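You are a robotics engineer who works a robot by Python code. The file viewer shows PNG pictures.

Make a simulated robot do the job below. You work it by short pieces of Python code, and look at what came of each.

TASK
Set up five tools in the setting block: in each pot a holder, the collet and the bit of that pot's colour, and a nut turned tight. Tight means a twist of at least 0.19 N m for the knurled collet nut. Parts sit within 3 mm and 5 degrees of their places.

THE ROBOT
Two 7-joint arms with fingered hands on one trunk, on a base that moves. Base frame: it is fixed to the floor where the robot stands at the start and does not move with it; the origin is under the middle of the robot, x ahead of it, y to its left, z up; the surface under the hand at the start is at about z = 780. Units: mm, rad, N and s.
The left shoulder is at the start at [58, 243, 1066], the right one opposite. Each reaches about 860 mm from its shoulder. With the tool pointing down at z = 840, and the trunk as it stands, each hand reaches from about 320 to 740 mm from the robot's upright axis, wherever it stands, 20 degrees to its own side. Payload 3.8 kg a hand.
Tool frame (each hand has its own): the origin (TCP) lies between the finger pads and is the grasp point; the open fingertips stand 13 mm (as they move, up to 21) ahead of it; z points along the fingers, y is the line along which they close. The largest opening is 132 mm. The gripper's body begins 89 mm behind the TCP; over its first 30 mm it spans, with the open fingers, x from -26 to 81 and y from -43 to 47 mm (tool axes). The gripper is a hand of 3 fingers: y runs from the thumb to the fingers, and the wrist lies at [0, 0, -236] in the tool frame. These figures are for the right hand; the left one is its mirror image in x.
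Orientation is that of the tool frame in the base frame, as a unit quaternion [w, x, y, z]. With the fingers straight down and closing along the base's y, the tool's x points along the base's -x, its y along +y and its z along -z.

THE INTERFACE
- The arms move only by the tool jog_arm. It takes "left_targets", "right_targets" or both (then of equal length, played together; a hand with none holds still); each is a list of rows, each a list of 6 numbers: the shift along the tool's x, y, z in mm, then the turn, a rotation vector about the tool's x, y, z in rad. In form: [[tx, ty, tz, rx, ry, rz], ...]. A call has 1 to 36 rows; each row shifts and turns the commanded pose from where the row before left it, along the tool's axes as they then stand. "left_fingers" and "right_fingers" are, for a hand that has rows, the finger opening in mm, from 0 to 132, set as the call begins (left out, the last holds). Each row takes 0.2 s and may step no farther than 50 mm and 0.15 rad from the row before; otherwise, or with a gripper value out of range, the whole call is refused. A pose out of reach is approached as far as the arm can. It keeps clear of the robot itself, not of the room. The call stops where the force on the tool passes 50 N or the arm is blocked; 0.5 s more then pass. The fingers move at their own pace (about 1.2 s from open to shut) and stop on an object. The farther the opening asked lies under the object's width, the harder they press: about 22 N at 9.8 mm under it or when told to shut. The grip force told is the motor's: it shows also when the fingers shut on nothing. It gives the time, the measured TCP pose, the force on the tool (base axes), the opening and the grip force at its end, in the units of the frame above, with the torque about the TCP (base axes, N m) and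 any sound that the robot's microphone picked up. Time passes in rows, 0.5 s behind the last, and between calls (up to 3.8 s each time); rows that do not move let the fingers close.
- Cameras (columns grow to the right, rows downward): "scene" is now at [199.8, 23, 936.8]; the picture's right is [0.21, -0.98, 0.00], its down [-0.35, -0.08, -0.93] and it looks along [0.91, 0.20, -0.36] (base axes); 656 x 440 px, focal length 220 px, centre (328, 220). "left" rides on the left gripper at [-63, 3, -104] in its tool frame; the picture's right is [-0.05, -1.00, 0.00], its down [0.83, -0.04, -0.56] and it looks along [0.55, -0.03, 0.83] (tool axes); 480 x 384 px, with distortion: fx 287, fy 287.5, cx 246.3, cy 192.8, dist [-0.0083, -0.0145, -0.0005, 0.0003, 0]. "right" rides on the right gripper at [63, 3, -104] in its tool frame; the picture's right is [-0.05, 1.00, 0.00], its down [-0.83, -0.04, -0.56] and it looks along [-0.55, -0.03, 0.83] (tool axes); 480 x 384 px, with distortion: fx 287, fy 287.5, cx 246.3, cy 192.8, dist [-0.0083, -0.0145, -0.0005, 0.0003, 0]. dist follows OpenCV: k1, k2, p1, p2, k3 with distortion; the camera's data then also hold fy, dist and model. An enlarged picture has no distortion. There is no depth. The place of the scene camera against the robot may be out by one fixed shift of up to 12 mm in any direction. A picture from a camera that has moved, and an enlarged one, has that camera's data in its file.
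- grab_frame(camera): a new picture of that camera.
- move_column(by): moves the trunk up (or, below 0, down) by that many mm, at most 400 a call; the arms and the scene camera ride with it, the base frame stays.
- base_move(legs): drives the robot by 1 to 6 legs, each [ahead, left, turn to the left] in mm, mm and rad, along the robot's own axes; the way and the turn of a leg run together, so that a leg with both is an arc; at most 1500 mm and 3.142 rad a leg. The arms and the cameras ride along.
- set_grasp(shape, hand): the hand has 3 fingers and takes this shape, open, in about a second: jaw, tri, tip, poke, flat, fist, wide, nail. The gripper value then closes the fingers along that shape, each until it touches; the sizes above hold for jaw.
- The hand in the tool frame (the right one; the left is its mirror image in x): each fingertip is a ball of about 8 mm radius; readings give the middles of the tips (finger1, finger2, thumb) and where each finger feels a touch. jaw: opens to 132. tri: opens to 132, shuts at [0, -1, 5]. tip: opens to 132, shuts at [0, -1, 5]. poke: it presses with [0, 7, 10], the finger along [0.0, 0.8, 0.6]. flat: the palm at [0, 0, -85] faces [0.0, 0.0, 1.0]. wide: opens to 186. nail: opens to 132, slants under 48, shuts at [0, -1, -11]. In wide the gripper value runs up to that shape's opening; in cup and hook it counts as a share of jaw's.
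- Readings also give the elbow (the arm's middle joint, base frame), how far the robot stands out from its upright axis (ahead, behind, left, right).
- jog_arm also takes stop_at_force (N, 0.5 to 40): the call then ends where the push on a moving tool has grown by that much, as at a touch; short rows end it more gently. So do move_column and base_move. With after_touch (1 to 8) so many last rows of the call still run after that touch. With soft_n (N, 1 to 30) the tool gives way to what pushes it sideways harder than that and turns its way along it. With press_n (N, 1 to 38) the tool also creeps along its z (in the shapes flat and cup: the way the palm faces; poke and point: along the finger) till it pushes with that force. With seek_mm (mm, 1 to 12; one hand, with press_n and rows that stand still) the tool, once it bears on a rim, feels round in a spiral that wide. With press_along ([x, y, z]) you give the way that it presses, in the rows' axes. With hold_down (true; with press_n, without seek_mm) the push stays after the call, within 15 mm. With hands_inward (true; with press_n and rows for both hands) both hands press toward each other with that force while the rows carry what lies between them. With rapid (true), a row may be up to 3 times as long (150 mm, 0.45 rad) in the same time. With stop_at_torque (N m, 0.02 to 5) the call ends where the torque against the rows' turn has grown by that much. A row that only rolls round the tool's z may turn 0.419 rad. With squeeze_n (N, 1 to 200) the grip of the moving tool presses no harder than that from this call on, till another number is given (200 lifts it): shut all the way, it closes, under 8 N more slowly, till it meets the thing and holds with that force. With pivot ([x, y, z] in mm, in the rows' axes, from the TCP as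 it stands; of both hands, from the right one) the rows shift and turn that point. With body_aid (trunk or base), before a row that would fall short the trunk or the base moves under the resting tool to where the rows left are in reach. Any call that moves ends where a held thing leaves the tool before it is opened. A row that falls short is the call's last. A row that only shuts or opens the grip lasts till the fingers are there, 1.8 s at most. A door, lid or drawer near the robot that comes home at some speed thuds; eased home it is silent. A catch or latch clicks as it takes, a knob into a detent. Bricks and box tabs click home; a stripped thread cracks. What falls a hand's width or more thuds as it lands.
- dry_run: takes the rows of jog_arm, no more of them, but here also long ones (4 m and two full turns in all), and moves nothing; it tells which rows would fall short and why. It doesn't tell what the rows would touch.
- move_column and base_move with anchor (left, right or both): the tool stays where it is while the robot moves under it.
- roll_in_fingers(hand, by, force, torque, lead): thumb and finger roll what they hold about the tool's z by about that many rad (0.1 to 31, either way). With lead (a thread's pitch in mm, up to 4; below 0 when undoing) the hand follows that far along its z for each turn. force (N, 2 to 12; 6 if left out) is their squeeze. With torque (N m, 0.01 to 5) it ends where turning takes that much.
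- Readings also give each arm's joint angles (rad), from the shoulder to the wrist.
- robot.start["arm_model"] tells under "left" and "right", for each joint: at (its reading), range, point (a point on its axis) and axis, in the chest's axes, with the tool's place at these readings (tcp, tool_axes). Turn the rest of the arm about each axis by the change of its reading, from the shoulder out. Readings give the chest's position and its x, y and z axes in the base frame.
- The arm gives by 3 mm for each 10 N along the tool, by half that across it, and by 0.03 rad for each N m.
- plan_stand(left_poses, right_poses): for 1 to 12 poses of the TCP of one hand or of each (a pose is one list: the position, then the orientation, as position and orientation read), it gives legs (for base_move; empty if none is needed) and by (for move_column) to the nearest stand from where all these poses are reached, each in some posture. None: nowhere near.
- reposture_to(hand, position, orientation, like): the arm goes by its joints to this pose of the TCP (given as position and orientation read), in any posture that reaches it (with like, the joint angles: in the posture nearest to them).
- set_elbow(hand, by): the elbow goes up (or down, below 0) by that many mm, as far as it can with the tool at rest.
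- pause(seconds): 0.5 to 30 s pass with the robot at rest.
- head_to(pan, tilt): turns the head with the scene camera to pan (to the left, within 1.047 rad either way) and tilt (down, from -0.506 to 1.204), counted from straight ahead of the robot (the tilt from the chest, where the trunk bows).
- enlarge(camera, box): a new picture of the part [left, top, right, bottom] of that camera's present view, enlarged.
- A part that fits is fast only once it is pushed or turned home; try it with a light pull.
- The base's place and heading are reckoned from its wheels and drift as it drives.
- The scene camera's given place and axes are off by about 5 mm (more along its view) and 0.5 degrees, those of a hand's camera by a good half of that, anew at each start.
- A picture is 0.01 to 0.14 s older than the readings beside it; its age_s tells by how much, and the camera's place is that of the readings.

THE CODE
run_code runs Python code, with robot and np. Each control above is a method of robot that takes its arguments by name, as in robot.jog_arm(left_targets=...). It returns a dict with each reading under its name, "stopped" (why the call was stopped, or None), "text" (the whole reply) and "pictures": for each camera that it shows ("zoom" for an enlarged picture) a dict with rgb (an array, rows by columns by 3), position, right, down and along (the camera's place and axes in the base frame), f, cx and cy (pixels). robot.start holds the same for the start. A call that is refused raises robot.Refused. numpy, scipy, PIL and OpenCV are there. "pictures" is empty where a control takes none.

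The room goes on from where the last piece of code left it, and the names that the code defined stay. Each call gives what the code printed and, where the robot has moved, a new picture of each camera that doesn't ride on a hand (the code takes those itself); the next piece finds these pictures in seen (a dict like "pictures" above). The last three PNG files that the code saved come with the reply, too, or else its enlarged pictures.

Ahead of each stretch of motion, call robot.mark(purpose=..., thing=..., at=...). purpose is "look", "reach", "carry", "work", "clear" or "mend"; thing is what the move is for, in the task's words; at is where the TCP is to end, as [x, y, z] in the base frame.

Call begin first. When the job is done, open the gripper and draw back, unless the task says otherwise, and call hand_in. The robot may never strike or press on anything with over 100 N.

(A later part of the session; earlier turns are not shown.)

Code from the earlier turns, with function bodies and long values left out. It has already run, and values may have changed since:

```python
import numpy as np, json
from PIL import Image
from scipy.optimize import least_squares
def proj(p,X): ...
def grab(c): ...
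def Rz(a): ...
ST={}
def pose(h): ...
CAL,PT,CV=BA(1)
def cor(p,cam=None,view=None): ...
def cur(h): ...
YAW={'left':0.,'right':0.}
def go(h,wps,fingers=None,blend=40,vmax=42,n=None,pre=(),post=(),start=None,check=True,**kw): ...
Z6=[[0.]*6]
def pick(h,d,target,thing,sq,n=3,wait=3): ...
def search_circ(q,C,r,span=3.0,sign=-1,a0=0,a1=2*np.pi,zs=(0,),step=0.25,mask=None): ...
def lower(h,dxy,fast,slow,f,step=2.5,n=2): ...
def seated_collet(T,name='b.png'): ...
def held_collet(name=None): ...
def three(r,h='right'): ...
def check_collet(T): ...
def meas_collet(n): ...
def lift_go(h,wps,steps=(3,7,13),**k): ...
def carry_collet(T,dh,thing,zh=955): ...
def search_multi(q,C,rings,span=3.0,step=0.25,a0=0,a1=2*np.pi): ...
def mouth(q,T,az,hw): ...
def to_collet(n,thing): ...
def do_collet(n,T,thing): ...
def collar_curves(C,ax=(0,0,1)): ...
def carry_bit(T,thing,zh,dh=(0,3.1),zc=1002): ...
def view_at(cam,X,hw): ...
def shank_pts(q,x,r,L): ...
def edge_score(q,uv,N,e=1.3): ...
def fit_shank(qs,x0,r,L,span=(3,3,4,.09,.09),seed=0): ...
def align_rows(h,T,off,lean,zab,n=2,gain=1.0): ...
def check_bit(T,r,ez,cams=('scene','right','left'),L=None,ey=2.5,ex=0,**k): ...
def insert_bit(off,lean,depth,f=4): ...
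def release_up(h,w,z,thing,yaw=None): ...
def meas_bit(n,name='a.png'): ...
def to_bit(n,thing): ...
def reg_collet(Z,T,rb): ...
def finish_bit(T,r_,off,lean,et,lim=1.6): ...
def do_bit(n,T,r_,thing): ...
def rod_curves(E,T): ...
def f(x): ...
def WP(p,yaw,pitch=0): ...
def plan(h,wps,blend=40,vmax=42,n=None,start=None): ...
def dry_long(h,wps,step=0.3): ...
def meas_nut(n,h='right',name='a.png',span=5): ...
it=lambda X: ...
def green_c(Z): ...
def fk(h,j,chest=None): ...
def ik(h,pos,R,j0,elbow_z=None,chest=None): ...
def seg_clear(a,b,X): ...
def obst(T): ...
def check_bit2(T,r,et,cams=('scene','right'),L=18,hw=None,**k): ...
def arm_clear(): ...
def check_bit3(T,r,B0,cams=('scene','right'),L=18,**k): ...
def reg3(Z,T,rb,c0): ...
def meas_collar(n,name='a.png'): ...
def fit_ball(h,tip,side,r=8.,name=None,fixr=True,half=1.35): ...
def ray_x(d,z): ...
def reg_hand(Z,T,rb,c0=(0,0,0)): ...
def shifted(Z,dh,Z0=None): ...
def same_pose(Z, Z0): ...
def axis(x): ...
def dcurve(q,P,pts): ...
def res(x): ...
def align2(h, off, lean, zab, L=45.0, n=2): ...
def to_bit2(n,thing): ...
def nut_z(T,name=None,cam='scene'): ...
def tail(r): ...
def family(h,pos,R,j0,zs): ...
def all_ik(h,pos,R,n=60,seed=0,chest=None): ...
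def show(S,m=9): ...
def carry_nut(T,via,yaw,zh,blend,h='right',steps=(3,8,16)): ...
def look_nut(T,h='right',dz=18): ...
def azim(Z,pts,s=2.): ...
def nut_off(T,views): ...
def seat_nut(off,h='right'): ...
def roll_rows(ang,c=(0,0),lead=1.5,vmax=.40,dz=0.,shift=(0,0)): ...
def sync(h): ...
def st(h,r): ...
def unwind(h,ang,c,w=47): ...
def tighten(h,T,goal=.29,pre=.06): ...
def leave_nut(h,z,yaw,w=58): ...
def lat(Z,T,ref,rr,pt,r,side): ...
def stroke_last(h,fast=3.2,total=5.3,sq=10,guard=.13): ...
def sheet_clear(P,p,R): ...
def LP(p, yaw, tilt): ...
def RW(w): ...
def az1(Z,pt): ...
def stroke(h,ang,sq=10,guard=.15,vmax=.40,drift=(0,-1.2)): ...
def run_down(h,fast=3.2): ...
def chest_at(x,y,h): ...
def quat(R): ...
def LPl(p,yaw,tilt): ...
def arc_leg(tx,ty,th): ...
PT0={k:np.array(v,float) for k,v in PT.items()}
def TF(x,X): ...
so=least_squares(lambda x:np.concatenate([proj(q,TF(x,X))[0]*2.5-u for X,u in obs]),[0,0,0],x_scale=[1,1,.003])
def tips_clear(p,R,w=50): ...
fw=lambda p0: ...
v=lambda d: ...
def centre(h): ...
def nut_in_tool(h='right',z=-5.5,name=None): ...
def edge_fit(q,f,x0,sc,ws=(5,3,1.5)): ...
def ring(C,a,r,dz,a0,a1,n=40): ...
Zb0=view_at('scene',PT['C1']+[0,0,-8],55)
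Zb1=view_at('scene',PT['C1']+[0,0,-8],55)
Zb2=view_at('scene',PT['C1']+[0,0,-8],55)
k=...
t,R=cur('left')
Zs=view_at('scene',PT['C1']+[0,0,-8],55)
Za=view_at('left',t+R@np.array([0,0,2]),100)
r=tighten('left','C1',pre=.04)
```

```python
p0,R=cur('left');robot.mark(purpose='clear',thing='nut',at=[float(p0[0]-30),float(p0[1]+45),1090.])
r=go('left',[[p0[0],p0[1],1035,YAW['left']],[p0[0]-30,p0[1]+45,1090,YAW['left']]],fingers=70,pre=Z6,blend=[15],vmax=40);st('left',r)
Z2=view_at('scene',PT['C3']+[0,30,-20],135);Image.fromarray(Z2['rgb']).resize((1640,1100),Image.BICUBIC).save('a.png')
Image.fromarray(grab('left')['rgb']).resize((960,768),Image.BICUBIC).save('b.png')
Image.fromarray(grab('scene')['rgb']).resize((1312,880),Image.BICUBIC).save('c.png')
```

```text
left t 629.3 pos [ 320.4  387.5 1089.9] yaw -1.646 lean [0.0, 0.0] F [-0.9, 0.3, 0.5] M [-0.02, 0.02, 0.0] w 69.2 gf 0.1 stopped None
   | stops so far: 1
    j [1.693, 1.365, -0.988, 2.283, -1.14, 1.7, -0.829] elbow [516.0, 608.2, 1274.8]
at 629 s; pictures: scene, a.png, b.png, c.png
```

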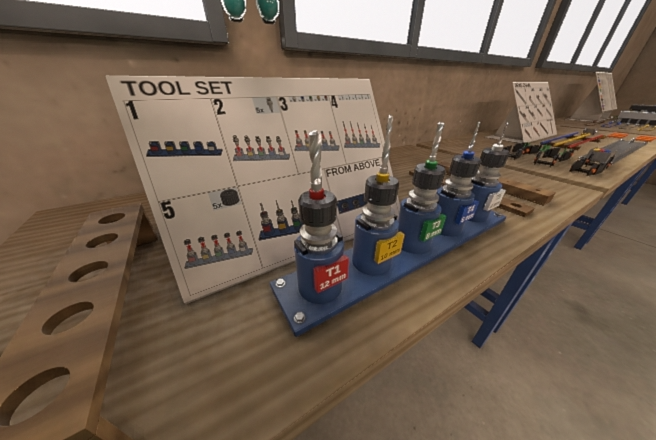

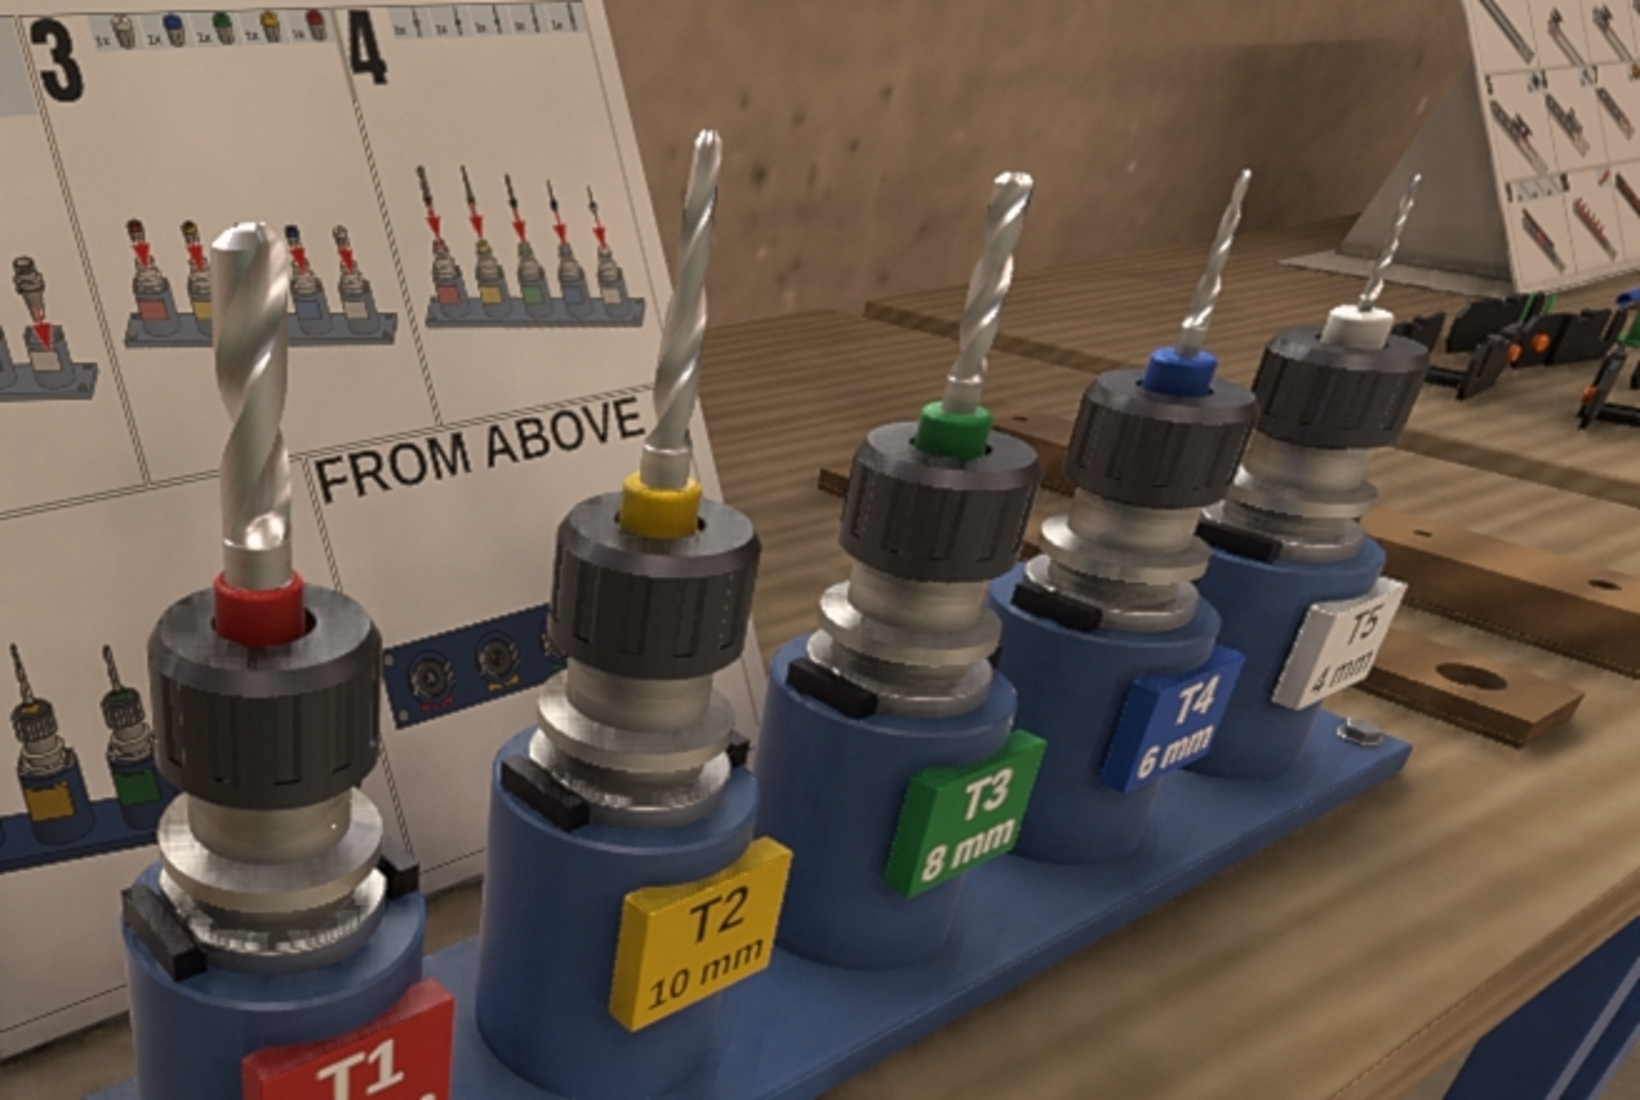

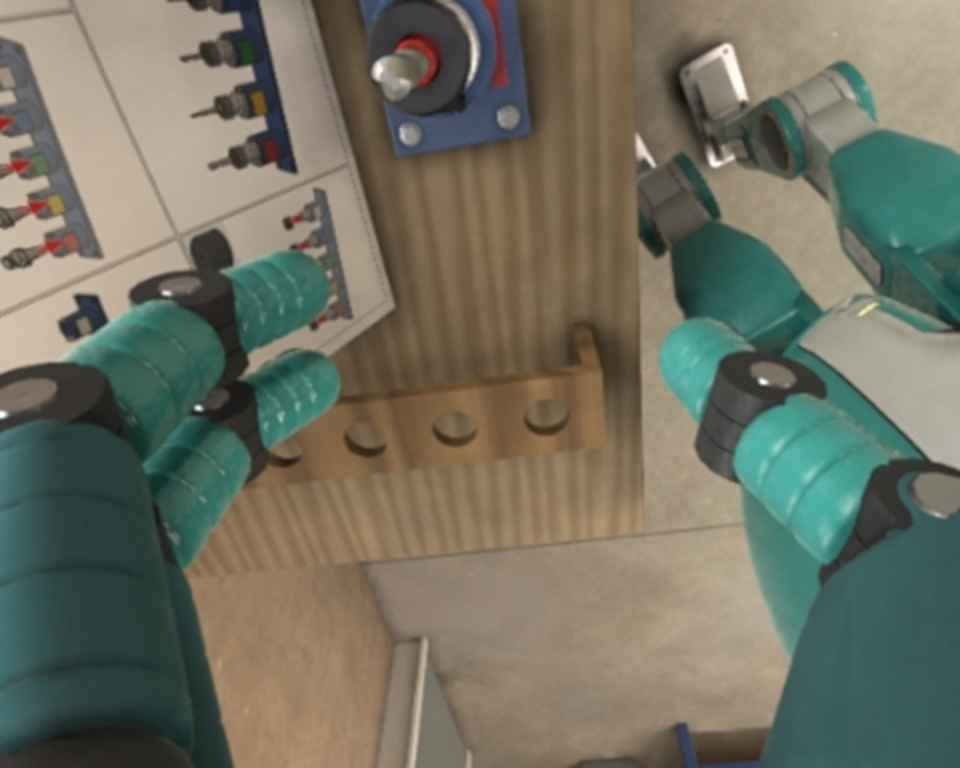

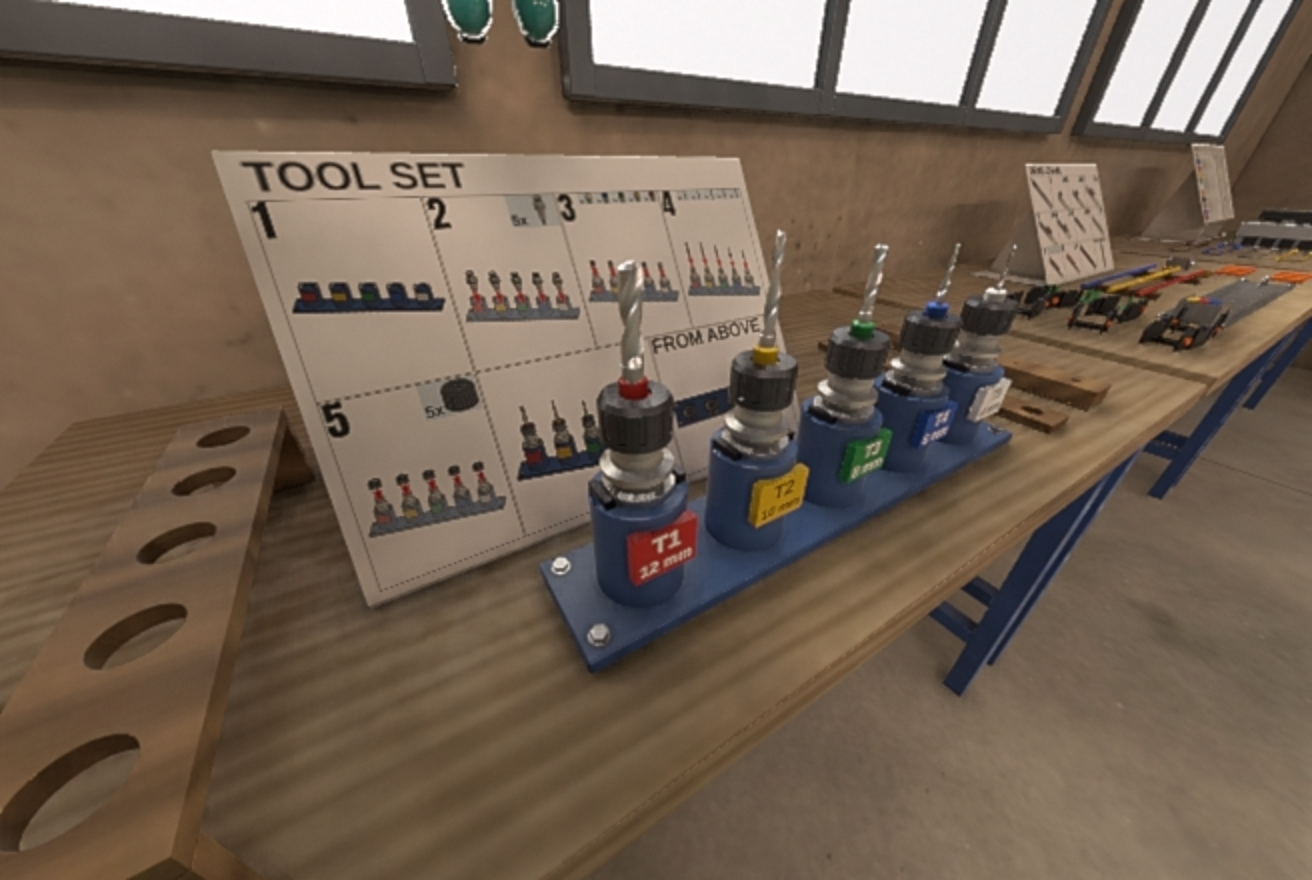

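```python
q=cor(Z2);nut=[(265,624),(660,522),(952,446),(1177,389),(1354,341)];col=[(259,580),(663,483),(956,411),(1182,357),(1359,314)];tip=[(245,228),(707,131),(1014,175),(1247,170),(1418,175)]
ax=[TF(so.x,PT0['C%d'%i]) for i in range(1,6)]
def P_(x,X):return proj(q,(np.array(X)-ax[2])@Rz(x[3]).T+ax[2]+x[:3])[0]*2.5
s_=least_squares(lambda x:np.concatenate([P_(x,a+[0,0,3.3])-u for a,u in zip(ax,nut)]),[0,0,0,0],x_scale=[1,1,1,.005]);print(s_.x.round(3))
o=q['position']
for i,a in enumerate(ax):
    d=(a-o)[:2];d/=np.linalg.norm(d);n=np.array([-d[1],d[0],0]);out=[]
    for u in(nut[i],col[i],tip[i]):
        out.append(least_squares(lambda y:P_(s_.x,a+n*y[0]+[0,0,y[1]])-u,[0,10]).x)
    out=np.array(out);print('T%d'%(i+1),'nut side %.1f z %.1f | collar side %.1f z %.1f | tip side %.1f z %.1f'%tuple((out+[0,931]).ravel()),'lean %.1f deg'%np.degrees((out[2,0]-out[1,0])/(out[2,1]-out[1,1])))
print(pose('left')[0],pose('right')[0],ST['left_grip_width'],ST['right_grip_width'])
```

```text
[-4.05 -0.96  0.7  -0.01]
T1 nut side 0.0 z 934.4 | collar side 0.8 z 942.9 | tip side 1.3 z 1001.1 lean 0.4 deg
T2 nut side -0.0 z 934.3 | collar side 0.4 z 942.8 | tip side 1.0 z 1009.1 lean 0.4 deg
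T3 nut side -0.0 z 934.3 | collar side 1.0 z 942.8 | tip side 0.9 z 994.8 lean -0.0 deg
T4 nut side -0.2 z 934.0 | collar side 1.1 z 942.5 | tip side 0.2 z 989.2 lean -1.0 deg
T5 nut side 0.2 z 934.5 | collar side 1.5 z 942.3 | tip side 0.4 z 981.2 lean -1.7 deg
[ 320.4  387.5 1089.9] [ 142.9  266.4 1045.3] 69.2 57.0
at 629 s; pictures: none, as the robot has not moved
```

Request:
hand_in()

```text
Handed in.
```

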